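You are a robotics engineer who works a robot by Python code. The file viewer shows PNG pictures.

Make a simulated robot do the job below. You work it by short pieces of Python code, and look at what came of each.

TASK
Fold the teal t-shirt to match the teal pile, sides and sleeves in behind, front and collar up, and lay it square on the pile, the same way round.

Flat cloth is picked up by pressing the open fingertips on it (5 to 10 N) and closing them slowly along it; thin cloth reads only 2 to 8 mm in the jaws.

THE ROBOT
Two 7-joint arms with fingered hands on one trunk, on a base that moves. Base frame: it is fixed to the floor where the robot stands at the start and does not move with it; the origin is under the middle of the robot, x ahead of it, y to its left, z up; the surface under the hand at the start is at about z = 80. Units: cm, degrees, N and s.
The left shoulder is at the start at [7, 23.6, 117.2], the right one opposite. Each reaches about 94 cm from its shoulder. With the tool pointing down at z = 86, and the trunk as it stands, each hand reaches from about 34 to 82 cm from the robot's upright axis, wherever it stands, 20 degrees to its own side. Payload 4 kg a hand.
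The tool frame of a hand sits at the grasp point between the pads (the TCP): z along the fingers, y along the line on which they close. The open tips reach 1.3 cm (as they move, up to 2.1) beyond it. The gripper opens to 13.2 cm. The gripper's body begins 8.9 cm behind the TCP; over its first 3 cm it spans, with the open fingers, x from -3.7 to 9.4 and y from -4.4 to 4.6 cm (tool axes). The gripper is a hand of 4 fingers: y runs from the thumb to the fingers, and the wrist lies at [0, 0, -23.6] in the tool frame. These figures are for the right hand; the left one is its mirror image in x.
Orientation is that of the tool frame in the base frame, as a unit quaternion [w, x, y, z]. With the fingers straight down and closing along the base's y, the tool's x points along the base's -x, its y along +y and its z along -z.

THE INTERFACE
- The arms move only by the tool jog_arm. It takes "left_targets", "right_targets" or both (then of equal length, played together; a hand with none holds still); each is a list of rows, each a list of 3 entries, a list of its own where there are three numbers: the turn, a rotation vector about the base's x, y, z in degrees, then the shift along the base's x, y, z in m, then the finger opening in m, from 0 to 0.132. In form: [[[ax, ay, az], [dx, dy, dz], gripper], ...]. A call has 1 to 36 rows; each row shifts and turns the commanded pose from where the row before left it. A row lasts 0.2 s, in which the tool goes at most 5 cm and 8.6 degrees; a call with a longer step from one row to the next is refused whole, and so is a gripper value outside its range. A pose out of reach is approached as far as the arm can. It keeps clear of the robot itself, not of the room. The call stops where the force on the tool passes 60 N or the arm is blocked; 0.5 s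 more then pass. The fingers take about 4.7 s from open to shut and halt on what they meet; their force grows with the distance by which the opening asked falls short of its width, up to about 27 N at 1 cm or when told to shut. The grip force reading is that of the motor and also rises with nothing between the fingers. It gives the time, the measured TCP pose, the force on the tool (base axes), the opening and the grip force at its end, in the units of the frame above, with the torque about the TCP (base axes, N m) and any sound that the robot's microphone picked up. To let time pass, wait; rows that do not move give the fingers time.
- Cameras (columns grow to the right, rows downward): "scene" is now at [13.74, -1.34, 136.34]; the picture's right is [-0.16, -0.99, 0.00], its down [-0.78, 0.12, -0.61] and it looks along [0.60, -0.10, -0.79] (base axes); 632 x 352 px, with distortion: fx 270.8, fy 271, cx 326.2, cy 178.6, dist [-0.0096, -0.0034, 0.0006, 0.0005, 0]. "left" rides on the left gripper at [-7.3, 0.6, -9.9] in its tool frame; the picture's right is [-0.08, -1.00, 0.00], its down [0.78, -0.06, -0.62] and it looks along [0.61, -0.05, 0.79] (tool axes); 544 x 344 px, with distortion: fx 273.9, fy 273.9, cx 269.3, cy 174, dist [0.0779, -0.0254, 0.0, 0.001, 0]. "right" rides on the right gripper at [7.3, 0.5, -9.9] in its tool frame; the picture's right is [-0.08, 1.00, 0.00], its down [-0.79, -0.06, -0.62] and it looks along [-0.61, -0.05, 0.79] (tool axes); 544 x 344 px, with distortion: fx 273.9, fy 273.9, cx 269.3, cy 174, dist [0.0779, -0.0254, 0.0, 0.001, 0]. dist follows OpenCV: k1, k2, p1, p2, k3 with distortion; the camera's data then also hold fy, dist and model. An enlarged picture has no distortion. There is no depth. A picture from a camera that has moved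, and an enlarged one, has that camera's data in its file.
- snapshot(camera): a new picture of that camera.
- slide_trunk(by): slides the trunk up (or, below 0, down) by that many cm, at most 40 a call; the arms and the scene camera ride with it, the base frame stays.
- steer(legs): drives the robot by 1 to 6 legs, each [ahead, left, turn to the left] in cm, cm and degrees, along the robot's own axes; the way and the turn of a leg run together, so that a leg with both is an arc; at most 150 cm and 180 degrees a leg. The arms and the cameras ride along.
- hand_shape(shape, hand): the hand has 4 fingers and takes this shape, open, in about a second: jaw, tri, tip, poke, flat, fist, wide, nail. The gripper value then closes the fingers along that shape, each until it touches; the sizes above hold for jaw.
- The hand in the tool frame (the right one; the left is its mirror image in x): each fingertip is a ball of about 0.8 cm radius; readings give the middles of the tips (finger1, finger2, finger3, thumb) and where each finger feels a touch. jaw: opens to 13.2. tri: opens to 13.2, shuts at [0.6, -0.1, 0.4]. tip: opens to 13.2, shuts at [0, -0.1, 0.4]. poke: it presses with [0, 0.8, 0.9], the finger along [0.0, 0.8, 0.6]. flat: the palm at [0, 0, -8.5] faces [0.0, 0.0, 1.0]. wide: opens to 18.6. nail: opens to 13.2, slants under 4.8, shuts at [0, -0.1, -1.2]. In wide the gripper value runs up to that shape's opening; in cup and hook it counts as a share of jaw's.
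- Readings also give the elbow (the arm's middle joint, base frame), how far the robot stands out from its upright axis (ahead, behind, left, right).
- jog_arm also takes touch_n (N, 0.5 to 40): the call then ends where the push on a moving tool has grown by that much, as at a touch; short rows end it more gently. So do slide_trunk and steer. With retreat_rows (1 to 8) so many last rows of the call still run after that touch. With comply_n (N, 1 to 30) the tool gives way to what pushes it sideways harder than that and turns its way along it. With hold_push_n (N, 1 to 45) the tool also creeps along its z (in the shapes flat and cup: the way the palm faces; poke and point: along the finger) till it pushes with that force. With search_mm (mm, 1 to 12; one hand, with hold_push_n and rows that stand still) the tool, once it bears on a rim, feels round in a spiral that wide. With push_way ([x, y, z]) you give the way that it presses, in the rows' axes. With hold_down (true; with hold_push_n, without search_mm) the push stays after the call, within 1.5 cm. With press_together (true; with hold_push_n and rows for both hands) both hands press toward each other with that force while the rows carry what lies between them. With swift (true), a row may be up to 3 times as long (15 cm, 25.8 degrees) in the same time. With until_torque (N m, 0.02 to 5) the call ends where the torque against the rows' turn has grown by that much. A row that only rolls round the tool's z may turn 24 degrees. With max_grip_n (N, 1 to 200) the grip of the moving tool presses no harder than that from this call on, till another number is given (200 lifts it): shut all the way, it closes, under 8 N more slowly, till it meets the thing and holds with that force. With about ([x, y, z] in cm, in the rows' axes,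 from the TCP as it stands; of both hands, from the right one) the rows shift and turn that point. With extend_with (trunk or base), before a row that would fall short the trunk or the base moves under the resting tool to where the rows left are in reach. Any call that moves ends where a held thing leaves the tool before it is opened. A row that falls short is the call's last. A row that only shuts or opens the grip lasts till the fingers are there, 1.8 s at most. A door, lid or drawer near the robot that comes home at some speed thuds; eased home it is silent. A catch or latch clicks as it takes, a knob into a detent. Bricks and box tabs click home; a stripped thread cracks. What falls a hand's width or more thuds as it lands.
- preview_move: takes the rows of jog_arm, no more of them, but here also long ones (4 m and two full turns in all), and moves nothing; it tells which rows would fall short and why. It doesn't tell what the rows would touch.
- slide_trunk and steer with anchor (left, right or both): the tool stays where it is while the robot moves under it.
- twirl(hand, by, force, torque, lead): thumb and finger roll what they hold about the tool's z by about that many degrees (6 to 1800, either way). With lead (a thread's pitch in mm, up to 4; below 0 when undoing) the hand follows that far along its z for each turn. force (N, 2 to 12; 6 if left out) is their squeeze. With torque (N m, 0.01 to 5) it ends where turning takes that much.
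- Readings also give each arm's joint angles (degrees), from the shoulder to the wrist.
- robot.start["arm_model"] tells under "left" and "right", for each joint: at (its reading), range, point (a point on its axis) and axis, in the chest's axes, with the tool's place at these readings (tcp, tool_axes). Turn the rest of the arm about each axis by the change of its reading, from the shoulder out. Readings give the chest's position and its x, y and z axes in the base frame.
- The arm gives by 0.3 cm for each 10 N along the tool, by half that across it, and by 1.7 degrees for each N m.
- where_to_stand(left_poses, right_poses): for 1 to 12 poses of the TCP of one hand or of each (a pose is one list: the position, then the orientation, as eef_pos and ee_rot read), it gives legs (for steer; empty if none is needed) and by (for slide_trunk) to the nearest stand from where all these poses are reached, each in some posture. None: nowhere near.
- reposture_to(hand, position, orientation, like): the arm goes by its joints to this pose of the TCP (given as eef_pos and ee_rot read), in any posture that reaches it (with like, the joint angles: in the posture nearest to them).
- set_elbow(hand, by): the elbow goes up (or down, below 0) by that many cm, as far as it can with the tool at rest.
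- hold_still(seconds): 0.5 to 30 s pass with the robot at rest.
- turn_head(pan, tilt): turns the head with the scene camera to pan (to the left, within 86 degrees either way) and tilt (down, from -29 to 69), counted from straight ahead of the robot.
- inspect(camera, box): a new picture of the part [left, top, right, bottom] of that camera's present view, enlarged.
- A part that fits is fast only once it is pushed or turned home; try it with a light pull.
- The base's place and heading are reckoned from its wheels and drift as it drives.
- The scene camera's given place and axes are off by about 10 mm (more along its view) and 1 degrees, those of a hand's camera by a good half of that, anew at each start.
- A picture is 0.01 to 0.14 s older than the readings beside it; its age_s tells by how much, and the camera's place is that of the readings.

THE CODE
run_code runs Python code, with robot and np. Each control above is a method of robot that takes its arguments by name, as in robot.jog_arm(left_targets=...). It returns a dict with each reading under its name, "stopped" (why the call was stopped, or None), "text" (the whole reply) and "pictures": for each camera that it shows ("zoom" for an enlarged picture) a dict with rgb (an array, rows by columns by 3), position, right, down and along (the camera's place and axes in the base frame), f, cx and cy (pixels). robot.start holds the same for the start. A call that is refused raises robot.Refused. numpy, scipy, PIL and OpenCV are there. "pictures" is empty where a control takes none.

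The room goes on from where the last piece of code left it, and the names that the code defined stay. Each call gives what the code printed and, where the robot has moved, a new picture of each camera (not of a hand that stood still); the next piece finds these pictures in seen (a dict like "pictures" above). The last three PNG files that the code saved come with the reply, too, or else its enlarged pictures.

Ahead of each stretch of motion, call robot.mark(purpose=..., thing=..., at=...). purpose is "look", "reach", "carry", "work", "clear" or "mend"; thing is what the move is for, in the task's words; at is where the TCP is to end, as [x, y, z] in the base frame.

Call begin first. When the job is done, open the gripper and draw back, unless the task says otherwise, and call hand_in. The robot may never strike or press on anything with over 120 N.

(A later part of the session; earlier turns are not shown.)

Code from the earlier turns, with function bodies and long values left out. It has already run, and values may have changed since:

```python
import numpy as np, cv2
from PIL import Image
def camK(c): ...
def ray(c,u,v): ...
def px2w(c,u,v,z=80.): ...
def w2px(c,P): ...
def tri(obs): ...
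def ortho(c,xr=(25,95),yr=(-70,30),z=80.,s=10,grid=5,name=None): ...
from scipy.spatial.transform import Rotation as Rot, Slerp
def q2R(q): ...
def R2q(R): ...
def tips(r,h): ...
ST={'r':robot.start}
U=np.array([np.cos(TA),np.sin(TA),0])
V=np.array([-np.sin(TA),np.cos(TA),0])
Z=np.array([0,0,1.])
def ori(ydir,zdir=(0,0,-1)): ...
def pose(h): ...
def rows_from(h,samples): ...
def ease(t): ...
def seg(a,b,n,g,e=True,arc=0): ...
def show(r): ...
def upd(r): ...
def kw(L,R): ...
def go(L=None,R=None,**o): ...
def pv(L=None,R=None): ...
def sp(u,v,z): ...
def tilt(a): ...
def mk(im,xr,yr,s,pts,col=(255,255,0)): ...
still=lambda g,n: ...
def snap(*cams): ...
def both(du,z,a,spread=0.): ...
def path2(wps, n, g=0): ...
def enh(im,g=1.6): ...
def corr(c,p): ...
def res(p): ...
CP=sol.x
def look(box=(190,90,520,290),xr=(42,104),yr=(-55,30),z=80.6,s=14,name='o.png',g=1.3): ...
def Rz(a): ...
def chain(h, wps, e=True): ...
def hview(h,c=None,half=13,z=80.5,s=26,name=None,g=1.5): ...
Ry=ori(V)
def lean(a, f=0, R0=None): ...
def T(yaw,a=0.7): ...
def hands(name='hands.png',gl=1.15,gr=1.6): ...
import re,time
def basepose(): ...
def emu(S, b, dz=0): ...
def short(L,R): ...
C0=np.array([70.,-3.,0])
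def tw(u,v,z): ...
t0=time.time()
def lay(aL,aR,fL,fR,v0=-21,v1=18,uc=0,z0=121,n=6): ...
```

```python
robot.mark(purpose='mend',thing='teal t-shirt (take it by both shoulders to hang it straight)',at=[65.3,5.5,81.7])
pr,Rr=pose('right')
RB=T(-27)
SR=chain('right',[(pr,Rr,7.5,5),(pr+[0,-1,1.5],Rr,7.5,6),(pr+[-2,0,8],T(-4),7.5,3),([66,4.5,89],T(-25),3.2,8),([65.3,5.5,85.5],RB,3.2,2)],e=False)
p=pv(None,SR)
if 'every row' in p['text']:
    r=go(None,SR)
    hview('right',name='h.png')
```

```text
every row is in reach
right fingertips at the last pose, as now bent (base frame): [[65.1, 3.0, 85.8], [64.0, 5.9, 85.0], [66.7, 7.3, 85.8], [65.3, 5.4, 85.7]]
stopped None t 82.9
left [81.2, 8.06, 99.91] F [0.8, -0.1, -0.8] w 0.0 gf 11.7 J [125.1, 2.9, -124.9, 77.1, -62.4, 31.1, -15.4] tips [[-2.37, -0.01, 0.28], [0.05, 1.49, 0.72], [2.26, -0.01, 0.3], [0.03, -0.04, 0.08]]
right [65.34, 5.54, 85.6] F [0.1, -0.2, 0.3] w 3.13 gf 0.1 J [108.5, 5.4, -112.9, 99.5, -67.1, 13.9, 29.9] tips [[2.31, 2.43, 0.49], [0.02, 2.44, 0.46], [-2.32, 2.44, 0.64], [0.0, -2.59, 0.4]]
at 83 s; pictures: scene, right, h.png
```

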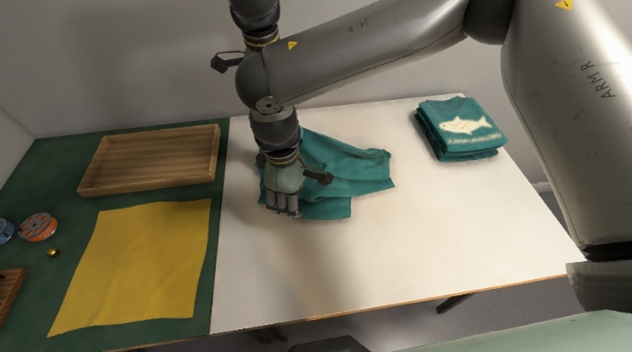

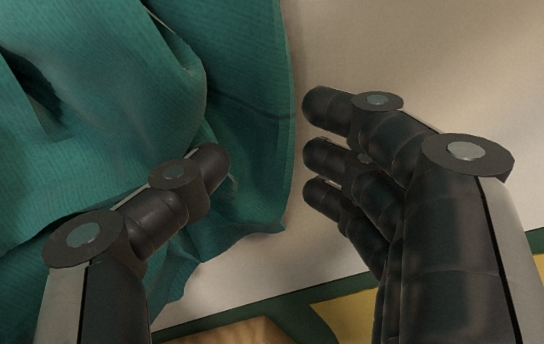

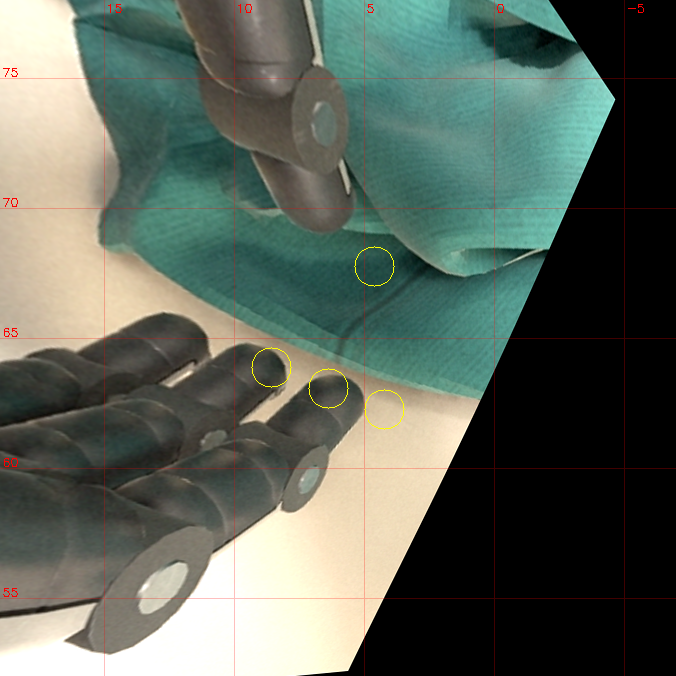

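```python
def pinch(hs,w0,push=5,grip=12,n=9):
    k=lambda rows:{h+'_targets':rows for h in hs}
    r=upd(robot.jog_arm(**k(still(w0,4)),hold_push_n=push));print([(r[h+'_eef_pos'],r[h+'_force'],r[h+'_moment']) for h in hs])
    rows=[[[0,0,0],[0,0,0],float(max(0,g))/100] for g in np.linspace(w0-.4,0,n)]+still(0,2)
    r=upd(robot.jog_arm(**k(rows),hold_push_n=push,max_grip_n=grip));show(r);return r
r=go(None,chain('right',[([65.15,5.6,81.85],RB,3.2,3)]))
r=pinch(['right'],3.2)
P=hands()
```

```text
stopped None t 84.9
left [81.25, 8.07, 99.89] F [1.0, -0.1, -0.9] w 0.0 gf 12.1 J [125.1, 2.9, -124.9, 77.1, -62.4, 31.1, -15.4] tips [[-2.37, -0.01, 0.28], [0.05, 1.49, 0.72], [2.26, -0.01, 0.3], [0.03, -0.04, 0.08]]
right [65.09, 5.49, 81.96] F [0.1, -0.2, 0.2] w 3.13 gf 0.0 J [104.5, 5.2, -114.8, 98.6, -65.0, 10.4, 29.3] tips [[2.31, 2.43, 0.49], [0.02, 2.44, 0.46], [-2.32, 2.44, 0.64], [0.0, -2.59, 0.4]]
[([65.03, 5.48, 81.7], [0.7, -0.7, 5.8], [-0.04, -0.12, -0.01])]
stopped None t 89.9
left [81.22, 8.06, 99.89] F [0.7, -0.2, -0.8] w 0.0 gf 11.5 J [125.1, 2.8, -124.9, 77.0, -62.4, 31.1, -15.4] tips [[-2.37, -0.01, 0.28], [0.05, 1.49, 0.72], [2.26, -0.01, 0.3], [0.03, -0.04, 0.08]]
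right [65.0, 5.49, 81.55] F [0.1, -0.7, 5.5] w 0.54 gf 12.0 J [104.0, 5.1, -115.0, 98.4, -64.7, 10.0, 29.2] tips [[2.33, 0.63, 0.31], [0.05, 1.21, 0.5], [-2.31, 0.55, 0.3], [0.05, -0.54, 0.05]]
at 90 s; pictures: scene, right, hands.png
```

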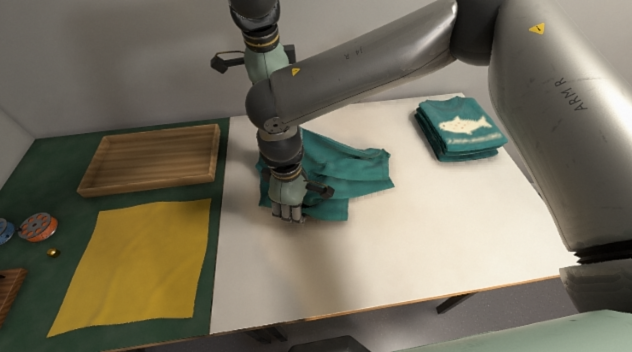

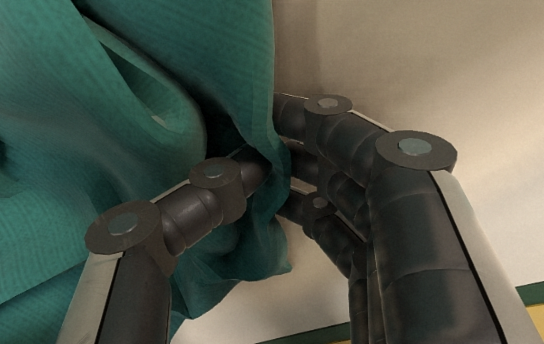

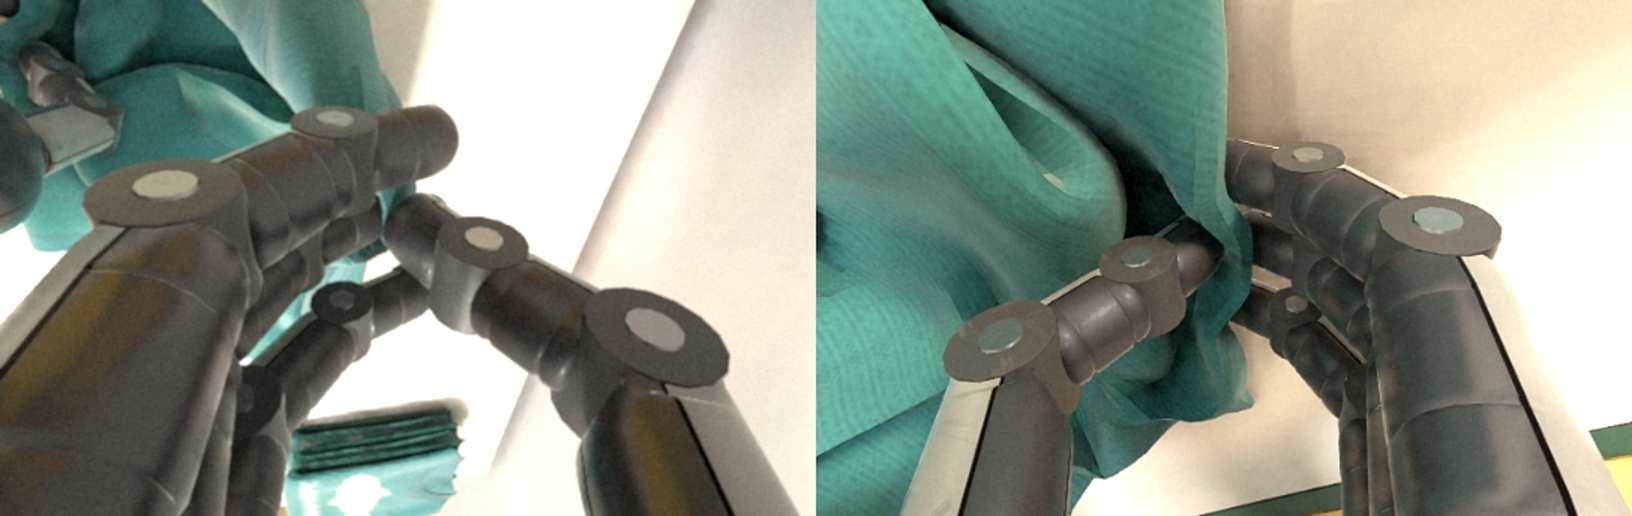

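```python
pr,Rr=pose('right')
SR=chain('right',[(pr+[0,-.5,2.5],Rr,0,2),([65,-7,93],T(-14),0,5),([62,-17,90],T(-4),0,4),([59.5,-18,84],T(0),0,4)],e=False)
SL=chain('left',[([80.5,9,100],T(2,9),0,2),([77,14,99],T(15,6),0,5),([69,15.5,92],T(28,3),0,4),([64,15.7,84.5],T(35,0),0,4)],e=False)
for a_,b_ in zip(SL,SR): print(round(np.linalg.norm(a_[0]-b_[0]),1),end=' ')
p=pv(SL,SR)
if 'every row' in p['text']:
    r=go(SL,SR)
    q=look(box=(190,110,470,290),xr=(48,100),yr=(-35,28),s=18)
```

```text
23.6 22.6 21.7 21.4 21.9 23.1 24.9 26.7 28.7 30.9 33.3 33.5 33.6 33.8 34.0 every row is in reach
left fingertips at the last pose, as now bent (base frame): [[62.4, 17.4, 84.2], [62.8, 14.6, 83.8], [65.4, 13.9, 84.2], [64.0, 15.7, 84.4]]
right fingertips at the last pose, as now bent (base frame): [[59.2, -20.4, 83.5], [58.3, -18.2, 83.3], [58.8, -15.8, 83.5], [60.1, -18.0, 83.7]]
stopped None t 94.1
left [63.95, 15.67, 84.49] F [0.6, -0.6, 0.0] w 0.0 gf 12.2 J [113.3, 25.5, -122.5, 113.6, -61.5, 10.6, 30.0] tips [[-2.37, -0.01, 0.28], [0.05, 1.49, 0.72], [2.26, -0.01, 0.3], [0.03, -0.04, 0.08]]
right [59.5, -18.1, 83.83] F [0.1, 0.5, 0.3] w 0.07 gf 11.8 J [114.4, 45.2, -124.0, 132.8, -66.7, 0.9, -6.9] tips [[2.3, 0.25, 0.31], [-0.01, 1.23, 0.71], [-2.38, 0.19, 0.33], [0.02, -0.48, 0.15]]
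at 94 s; pictures: scene, right, left, o.png
```

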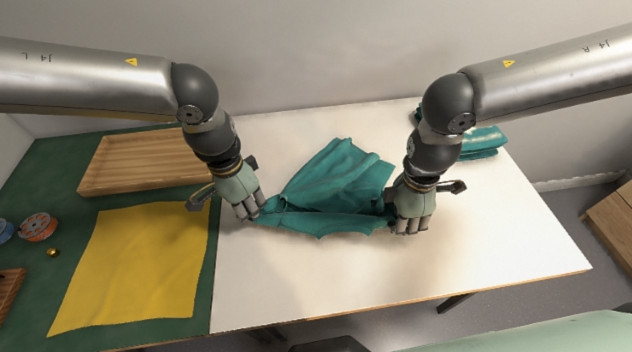

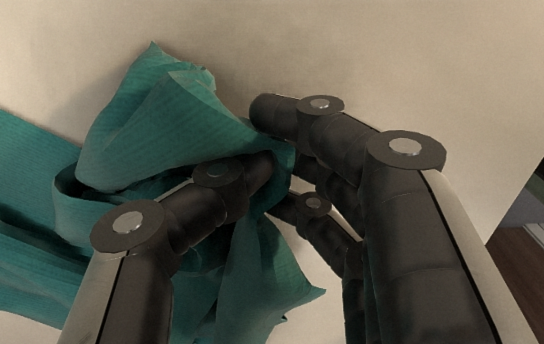

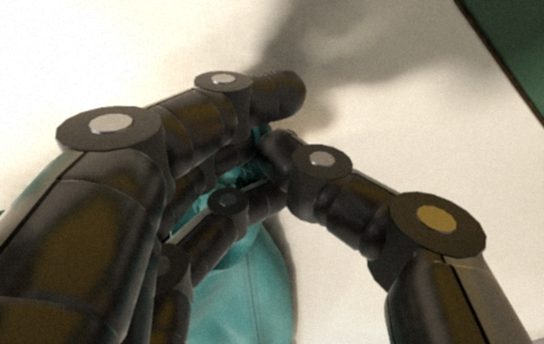

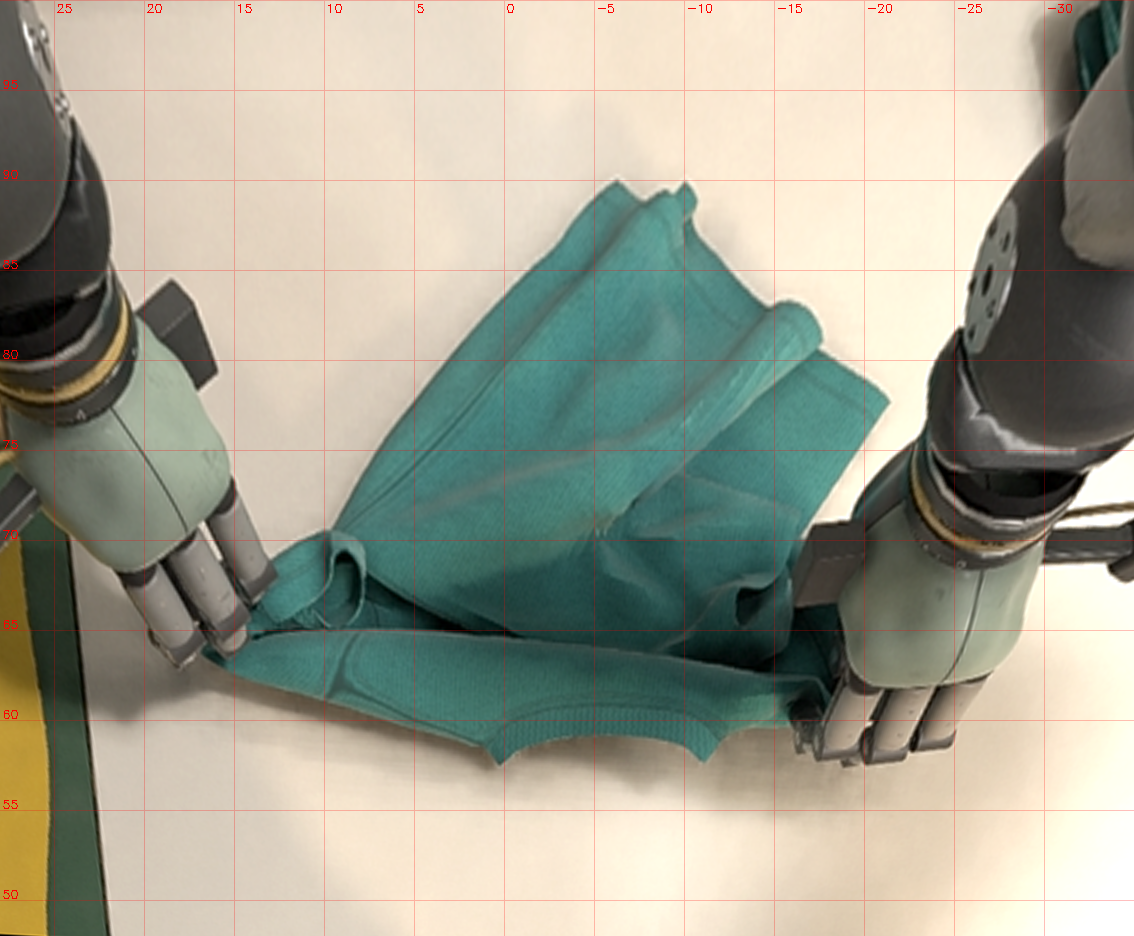

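```python
pl,Rl=pose('left')
RA=T(12)
SL=chain('left',[(pl+[0,0,-1.7],Rl,7.5,3),(pl+[0,0,-1.7],Rl,7.5,6),(pl+[0,1.5,1.5],Rl,7.5,2),(pl+[-1,0,6],T(28),6,2),([60.8,8.7,87],RA,3.2,5)],e=False)
p=pv(SL,None)
if 'every row' in p['text']:
    r=go(SL,None)
    q=look(box=(190,140,440,280),xr=(48,80),yr=(-25,25),s=22)
    hview('left',g=1.1,name='h.png')
```

```text
every row is in reach
left fingertips at the last pose, as now bent (base frame): [[60.0, 10.9, 86.7], [59.3, 8.2, 86.3], [61.5, 6.5, 86.7], [60.9, 8.7, 86.9]]
stopped None t 98.4
left [60.79, 8.62, 87.03] F [0.7, 0.0, -0.2] w 3.09 gf 0.1 J [116.3, 16.0, -118.1, 117.1, -61.2, 13.0, 20.9] tips [[-2.37, 2.34, 0.5], [-0.04, 2.32, 0.56], [2.37, 2.37, 0.55], [-0.04, -2.39, 0.26]]
right [59.53, -18.09, 83.81] F [0.1, 0.1, 0.0] w 0.07 gf 11.6 J [114.1, 45.0, -124.0, 132.7, -66.6, 0.7, -6.9] tips [[2.3, 0.25, 0.31], [-0.01, 1.23, 0.71], [-2.38, 0.19, 0.33], [0.02, -0.48, 0.15]]
at 98 s; pictures: scene, left, o.png, h.png
```

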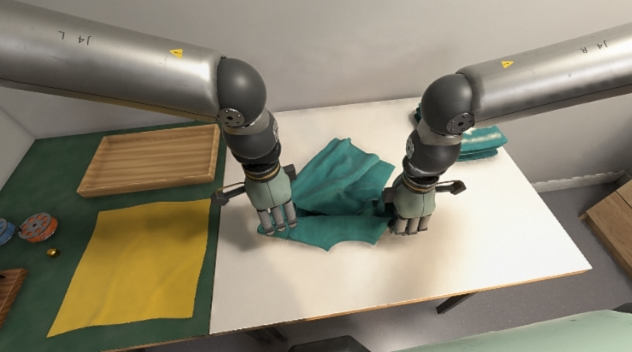

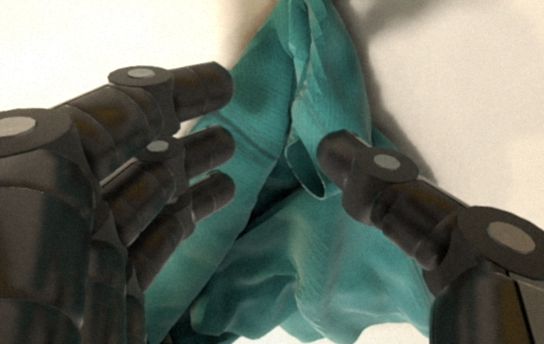

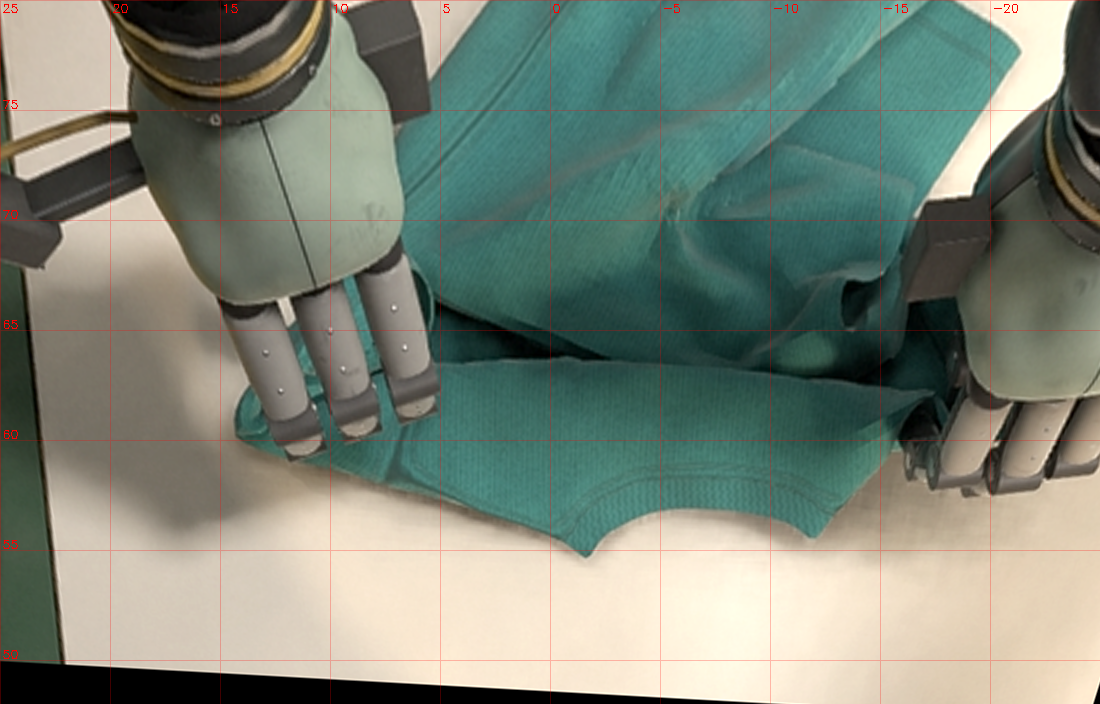

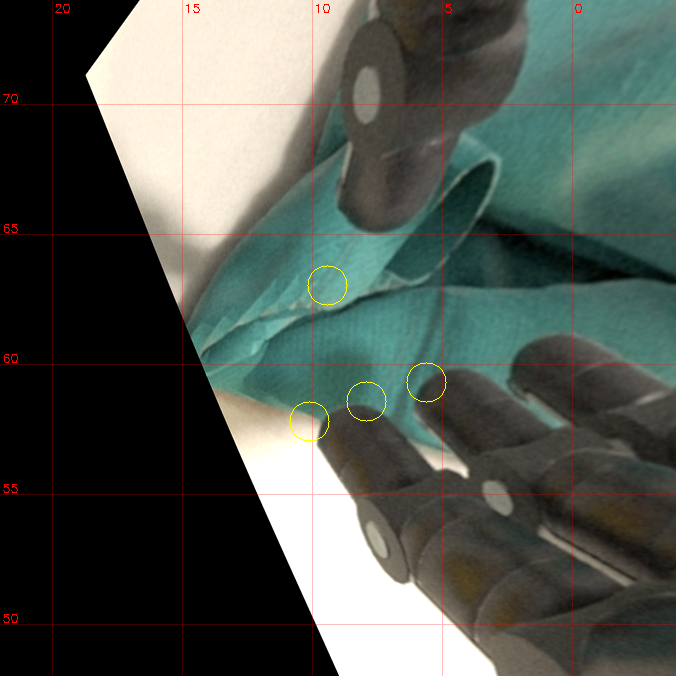

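```python
RA=T(-22)
SL=chain('left',[([58.6,7.0,84.5],RA,3.2,5),([58.5,7.0,81.9],RA,3.2,2)],e=False)
p=pv(SL,None)
if 'every row' in p['text']:
    r=go(SL,None)
    hview('left',g=1.1,name='h.png')
    r=pinch(['left'],3.2)
    P=hands()
```

```text
every row is in reach
left fingertips at the last pose, as now bent (base frame): [[56.9, 9.9, 81.3], [56.3, 7.7, 81.3], [55.6, 5.5, 81.3], [60.8, 6.4, 81.6]]
stopped None t 100.3
left [58.48, 7.07, 81.92] F [0.9, -0.4, 0.2] w 3.2 gf 0.1 J [112.8, 11.8, -123.0, 118.9, -54.9, 6.2, -9.1] tips [[-2.37, 2.34, 0.5], [0.0, 2.35, 0.53], [2.37, 2.37, 0.55], [0.02, -2.46, 0.33]]
right [59.53, -18.07, 83.82] F [0.1, -0.1, 0.1] w 0.07 gf 11.8 J [114.3, 45.0, -123.9, 132.8, -66.6, 0.9, -6.9] tips [[2.3, 0.25, 0.31], [-0.01, 1.23, 0.71], [-2.38, 0.19, 0.33], [0.02, -0.48, 0.15]]
[([58.54, 7.07, 81.59], [1.1, -0.6, 2.7], [0.0, 0.05, -0.01])]
stopped None t 105.5
left [58.53, 7.06, 81.38] F [1.4, -0.6, 5.3] w 0.61 gf 12.5 J [112.1, 11.6, -123.3, 118.6, -54.8, 5.4, -9.3] tips [[-2.35, 0.7, 0.32], [-0.05, 1.07, 0.56], [2.32, 0.59, 0.4], [-0.01, -0.71, 0.04]]
right [59.51, -18.08, 83.82] F [0.1, -0.1, 0.1] w 0.07 gf 12.2 J [114.3, 45.0, -123.9, 132.7, -66.6, 0.9, -6.9] tips [[2.3, 0.25, 0.31], [-0.01, 1.23, 0.71], [-2.38, 0.19, 0.33], [0.02, -0.48, 0.15]]
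at 106 s; pictures: scene, left, h.png, hands.png
```

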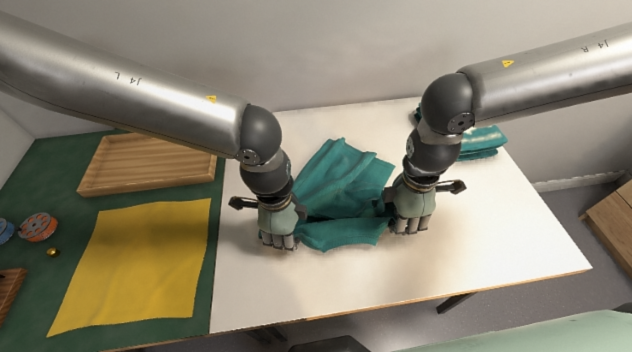

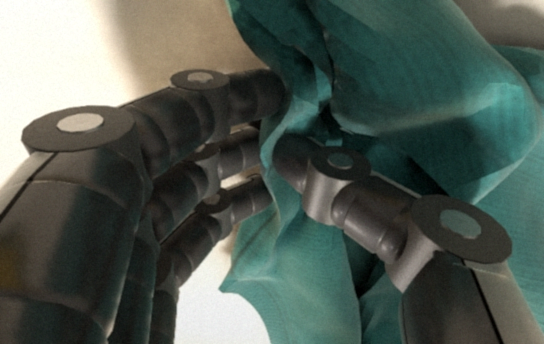

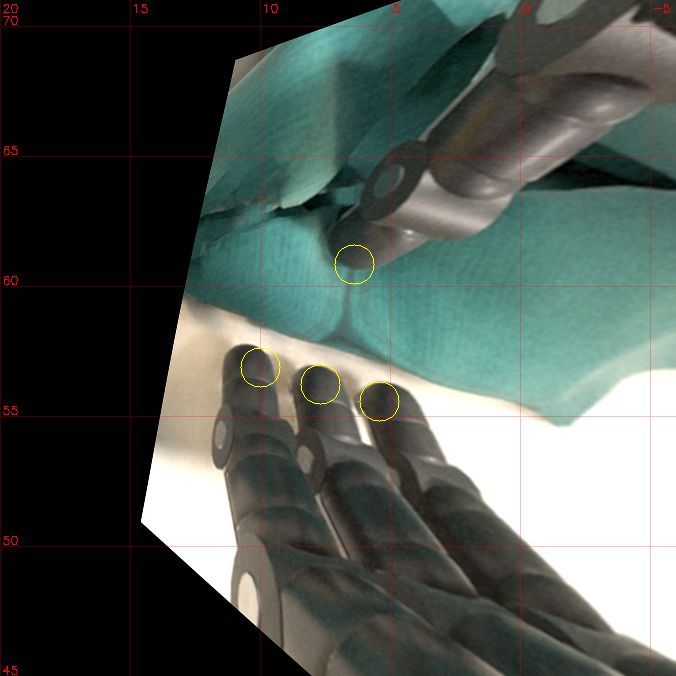

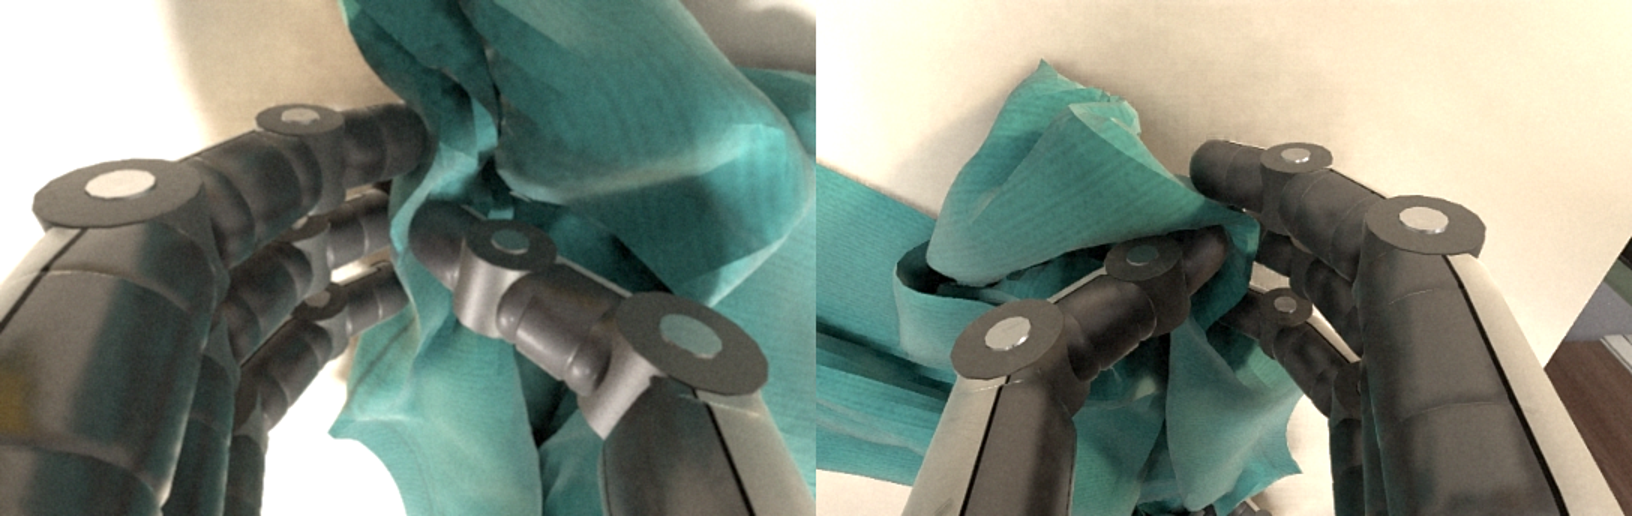

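```python
robot.mark(purpose='mend',thing='teal t-shirt (hang it straight by the shoulders)',at=[73.4,-18.8,125.])
r=upd(robot.slide_trunk(by=12));show(r)
ch=np.array([72,-6,0.])
SL=chain('left',[(ch+12.9*V+Z*125,T(0,20),0,12)])
SR=chain('right',[(ch-12.9*V+Z*125,T(0,20),0,12)])
p=pv(SL,SR)
if 'every row' in p['text']:
    r=go(SL,SR)
    r=upd(robot.hold_still(seconds=0.5))
    q1=robot.inspect(camera='scene',box=[180,60,480,260])['pictures']['zoom']
    Image.fromarray(enh(q1['rgb'])).resize((1264,702),Image.BICUBIC).save('a.png')
```

```text
stopped None t 107.6
left [58.56, 7.01, 93.14] F [0.3, -0.4, -0.4] w 0.51 gf 12.2 J [111.8, 11.5, -123.4, 118.4, -54.8, 5.3, -9.3] tips [[-2.3, 0.33, 0.28], [-0.03, 1.16, 0.51], [2.33, 0.48, 0.28], [0.11, -0.6, 0.13]]
right [59.6, -18.17, 95.74] F [-0.1, -0.1, -0.1] w 0.07 gf 12.3 J [114.9, 44.9, -124.8, 132.8, -65.9, 1.0, -7.5] tips [[2.3, 0.25, 0.31], [-0.01, 1.23, 0.71], [-2.38, 0.19, 0.33], [0.02, -0.48, 0.15]]
every row is in reach
left fingertips at the last pose, as now bent (base frame): [[70.0, 9.1, 124.6], [69.6, 6.8, 124.1], [70.4, 4.6, 124.6], [71.1, 6.9, 125.1]]
right fingertips at the last pose, as now bent (base frame): [[73.4, -21.0, 124.7], [72.3, -18.8, 124.1], [73.0, -16.4, 124.8], [73.9, -18.6, 125.1]]
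stopped None t 111.2
left [70.55, 6.91, 125.01] F [1.2, -0.1, -1.1] w 0.48 gf 11.6 J [143.8, 13.1, -111.6, 102.8, -69.7, 28.8, -1.2] tips [[-2.3, 0.33, 0.28], [-0.03, 1.16, 0.51], [2.33, 0.48, 0.28], [0.11, -0.6, 0.13]]
right [73.31, -18.69, 125.11] F [0.0, -0.4, -0.1] w 0.07 gf 12.3 J [149.5, 41.7, -120.9, 113.7, -75.7, 24.5, -23.0] tips [[2.3, 0.25, 0.31], [-0.01, 1.23, 0.71], [-2.38, 0.19, 0.33], [0.02, -0.48, 0.15]]
at 112 s; pictures: scene, right, left, a.png
```

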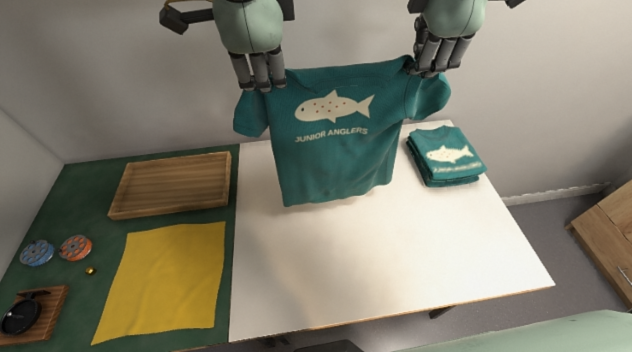

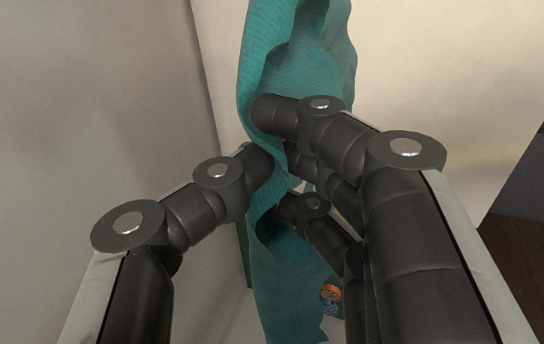

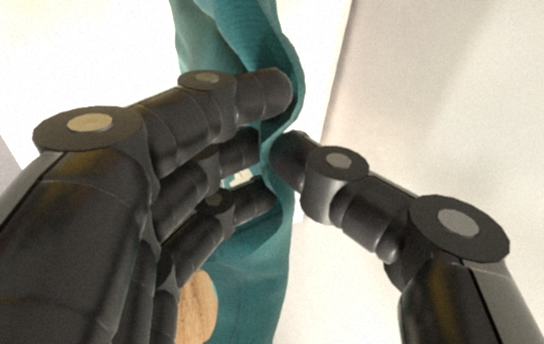

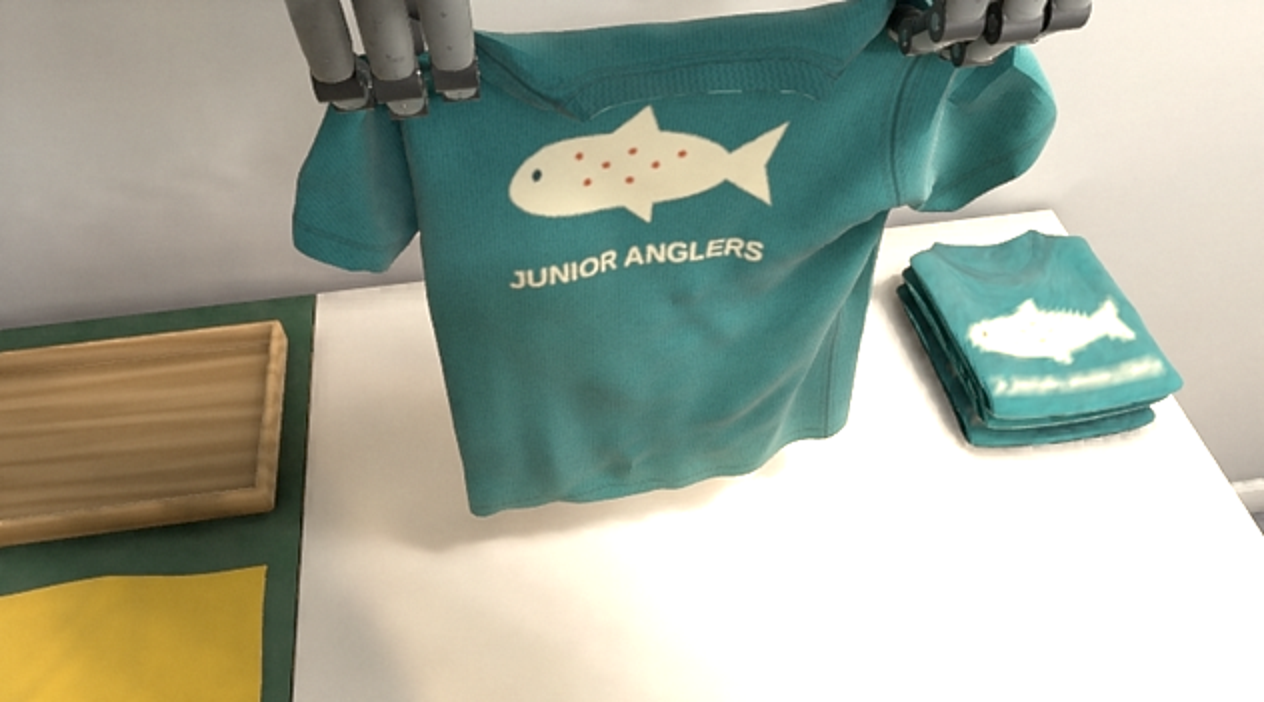

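```python
q1=robot.inspect(camera='scene',box=[265,125,425,215])['pictures']['zoom']
Image.fromarray(enh(q1['rgb'],1.5)).resize((1264,702),Image.BICUBIC).save('a.png')
q1=corr(q1,CP)
for uv in((72,318),(495,235)):
    print([px2w(q1,*uv,z).round(1) for z in (83,85,87)])
q2=robot.inspect(camera='scene',box=[225,40,465,150])['pictures']['zoom']
Image.fromarray(enh(q2['rgb'],1.5)).resize((1264,702),Image.BICUBIC).save('b.png')
```

```text
[array([72.7, 10.3, 83. ]), array([71.4, 10. , 85. ]), array([70.2,  9.6, 87. ])]
[array([ 78.3, -22. ,  83. ]), array([ 76.9, -21.4,  85. ]), array([ 75.4, -20.8,  87. ])]
at 114 s; pictures: a.png, b.png
```

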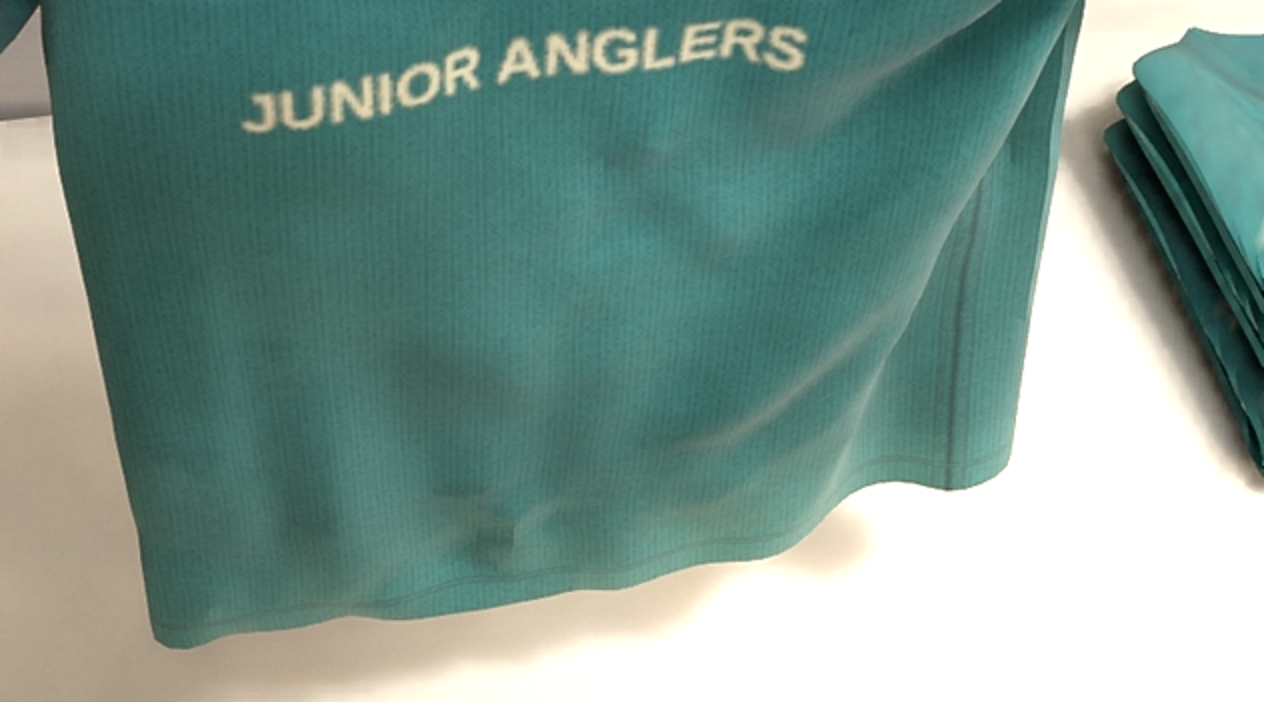

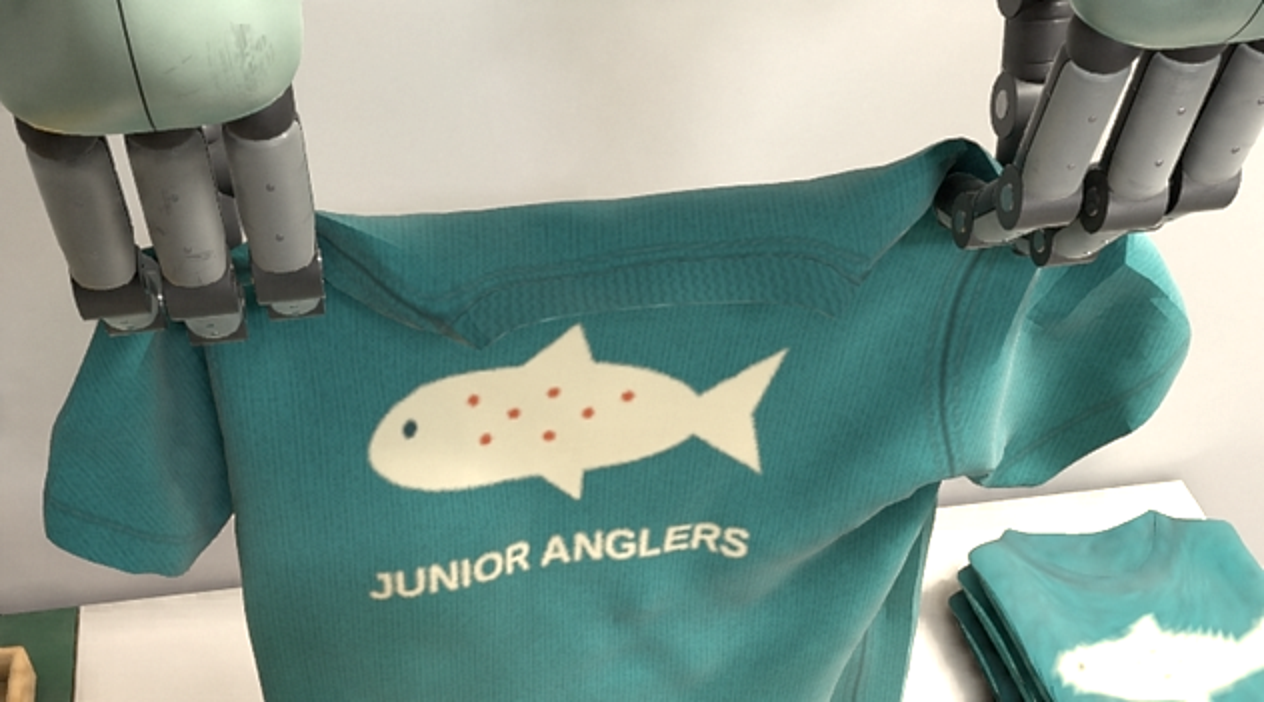

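```python
d=U*0.047
rows=[[[0,0,0],list(map(float,s*d)),0.] for s in (1,-1,1,-1,1,-1)]+still(0,5)
r=upd(robot.jog_arm(left_targets=rows,right_targets=rows));show(r)
q1=robot.inspect(camera='scene',box=[180,40,480,240])['pictures']['zoom']
Image.fromarray(enh(q1['rgb'])).resize((1264,702),Image.BICUBIC).save('a.png')
```

```text
stopped None t 116.0
left [70.53, 6.9, 125.01] F [0.7, 0.0, -1.2] w 0.48 gf 12.1 J [143.4, 13.2, -111.2, 102.7, -70.2, 28.5, -1.3] tips [[-2.3, 0.33, 0.28], [-0.03, 1.16, 0.51], [2.33, 0.48, 0.28], [0.11, -0.6, 0.13]]
right [73.28, -18.74, 125.06] F [0.2, -0.4, 0.1] w 0.07 gf 11.8 J [149.5, 41.8, -121.0, 113.8, -75.7, 24.4, -22.9] tips [[2.3, 0.25, 0.31], [-0.01, 1.23, 0.71], [-2.38, 0.19, 0.33], [0.02, -0.48, 0.15]]
at 116 s; pictures: scene, a.png
```

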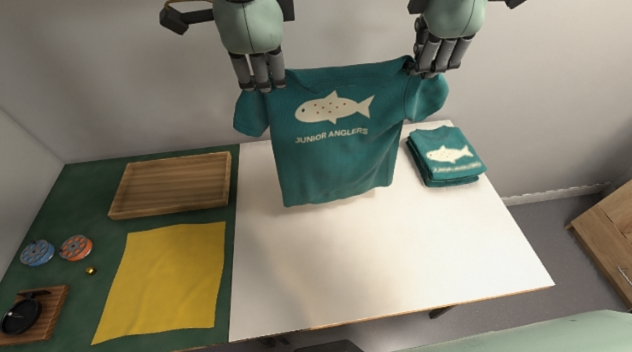

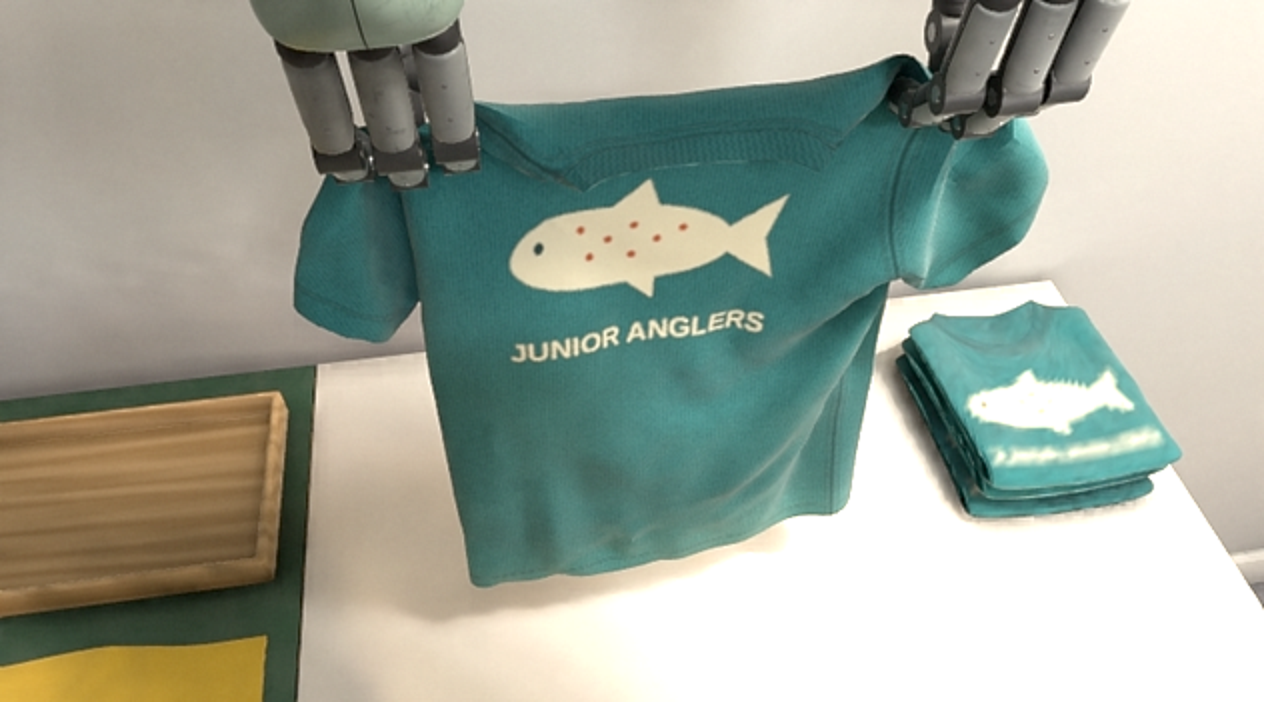

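```python
HS=12.9
def turn_rows(c1,RL1,RR1,n,ang=-90,hs=HS):
    pl,Rl=pose('left');pr,Rr=pose('right');c0=(pl+pr)/2;d0=(pl-pr);d0[2]=0;d0/=np.linalg.norm(d0)
    sL=Slerp([0,1],Rot.concatenate([Rl,RL1]));sR=Slerp([0,1],Rot.concatenate([Rr,RR1]));L=[];R=[]
    for i in range(1,n+1):
        t=min(1,ease(i/n));c=c0+(c1-c0)*t;d=Rz(ang*t).apply(d0)*hs
        L.append((c+d,sL(t),0));R.append((c-d,sR(t),0))
    return L,R
def tand(v,z,aL,aR,fL,fR,uc=1): return (tw(uc+HS,v,z),lean(aL,fL)),(tw(uc-HS,v,z),lean(aR,fR))
def tpath(start,wps,g=0):
    L=[];R=[];pl,pr=start
    for w in wps:
        a_,b_=tand(*w[:-1]);L+=seg(pl,a_,w[-1],g,e=False);R+=seg(pr,b_,w[-1],g,e=False);pl,pr=a_,b_
    return L,R
for aRe,fRe in((30,0),(30,-10),(20,0),(10,0)):
    s=tand(-26,124.5,40,15,20,0)
    L1,R1=turn_rows(tw(1,-26,124.5),s[0][1],s[1][1],17)
    L2,R2=tpath(s,[(-24,120.5,40,15,20,0,2),(-8,106,38,18,15,0,7),(13,88,35,aRe,8,fRe,8),(16,83,35,aRe,8,fRe,2)])
    print(aRe,fRe,short(L1+L2,R1+R2))
```

```text
30 0 left: row 17 (row 17: the arm would meet the robot's body; short by 1.0 cm and 2.0 degrees | right: row 33, 34, 35, 36 (row 33: the arm would meet the robot's body; short by 3.5 cm and 2.0 degrees
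30 -10 left: row 17 (row 17: the arm would meet the robot's body; short by 1.0 cm and 2.0 degrees | right: row 33, 34, 35, 36 (row 33: the arm would meet the robot's body; short by 3.2 cm and 2.0 degrees
20 0 left: row 17 (row 17: the arm would meet the robot's body; short by 1.0 cm and 2.0 degrees | right: row 36 (row 36: joint 2, 5 at its end; short by 1.1 cm and 1.0 degrees
10 0 left: row 17 (row 17: the arm would meet the robot's body; short by 1.0 cm and 2.0 degrees
at 119 s; pictures: scene
```

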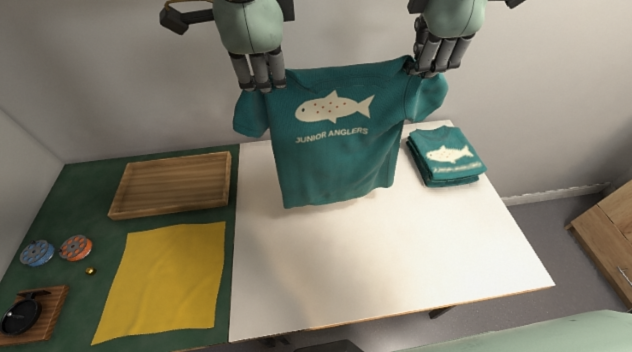

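```python
s=tand(-25,124.5,48,15,20,0)
L1,R1=turn_rows(tw(1,-25,124.5),s[0][1],s[1][1],17)
L2,R2=tpath(s,[(-23,120.5,46,15,20,0,2),(-6,106,40,18,15,0,8),(12.5,88.5,30,20,8,0,9)])
t=short(L1+L2,R1+R2);print(t)
if t=='OK':
    robot.mark(purpose='mend',thing='teal t-shirt (lay it flat, face down)',at=list(map(float,R2[-1][0])))
    r=go(L1,R1)
    r=go(L2,R2)
    q=look(box=(190,90,500,300),xr=(42,102),yr=(-40,28),s=16)
    P=hands()
```

```text
OK
stopped None t 122.8
left [86.53, -26.44, 124.49] F [0.6, 0.9, -1.1] w 0.48 gf 12.0 J [119.2, -13.1, -119.1, 54.4, -14.3, 30.4, -82.5] tips [[-2.3, 0.33, 0.28], [-0.03, 1.16, 0.51], [2.33, 0.48, 0.28], [0.11, -0.6, 0.13]]
right [60.89, -29.11, 124.56] F [0.7, -0.1, -0.5] w 0.03 gf 12.8 J [167.9, 34.8, -140.9, 123.0, -84.0, 44.1, 56.6] tips [[2.3, 0.25, 0.31], [-0.01, 1.23, 0.71], [-2.38, 0.19, 0.33], [-0.04, -0.5, 0.16]]
stopped None t 127.8
left [82.54, 10.99, 88.53] F [0.5, 0.3, -0.8] w 0.31 gf 12.0 J [94.1, 23.9, -125.1, 76.1, -27.5, 20.9, -119.1] tips [[-2.25, 0.29, 0.18], [-0.03, 1.22, 0.64], [2.34, 0.4, 0.39], [-0.02, -0.52, 0.12]]
right [56.83, 8.2, 88.59] F [0.9, -0.4, 0.1] w 0.03 gf 11.9 J [102.8, -22.0, -123.6, 88.1, -71.4, 19.1, 105.5] tips [[2.33, 0.23, 0.28], [-0.01, 1.23, 0.71], [-2.38, 0.19, 0.33], [-0.04, -0.5, 0.16]]
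at 128 s; pictures: scene, right, left, o.png, hands.png
```

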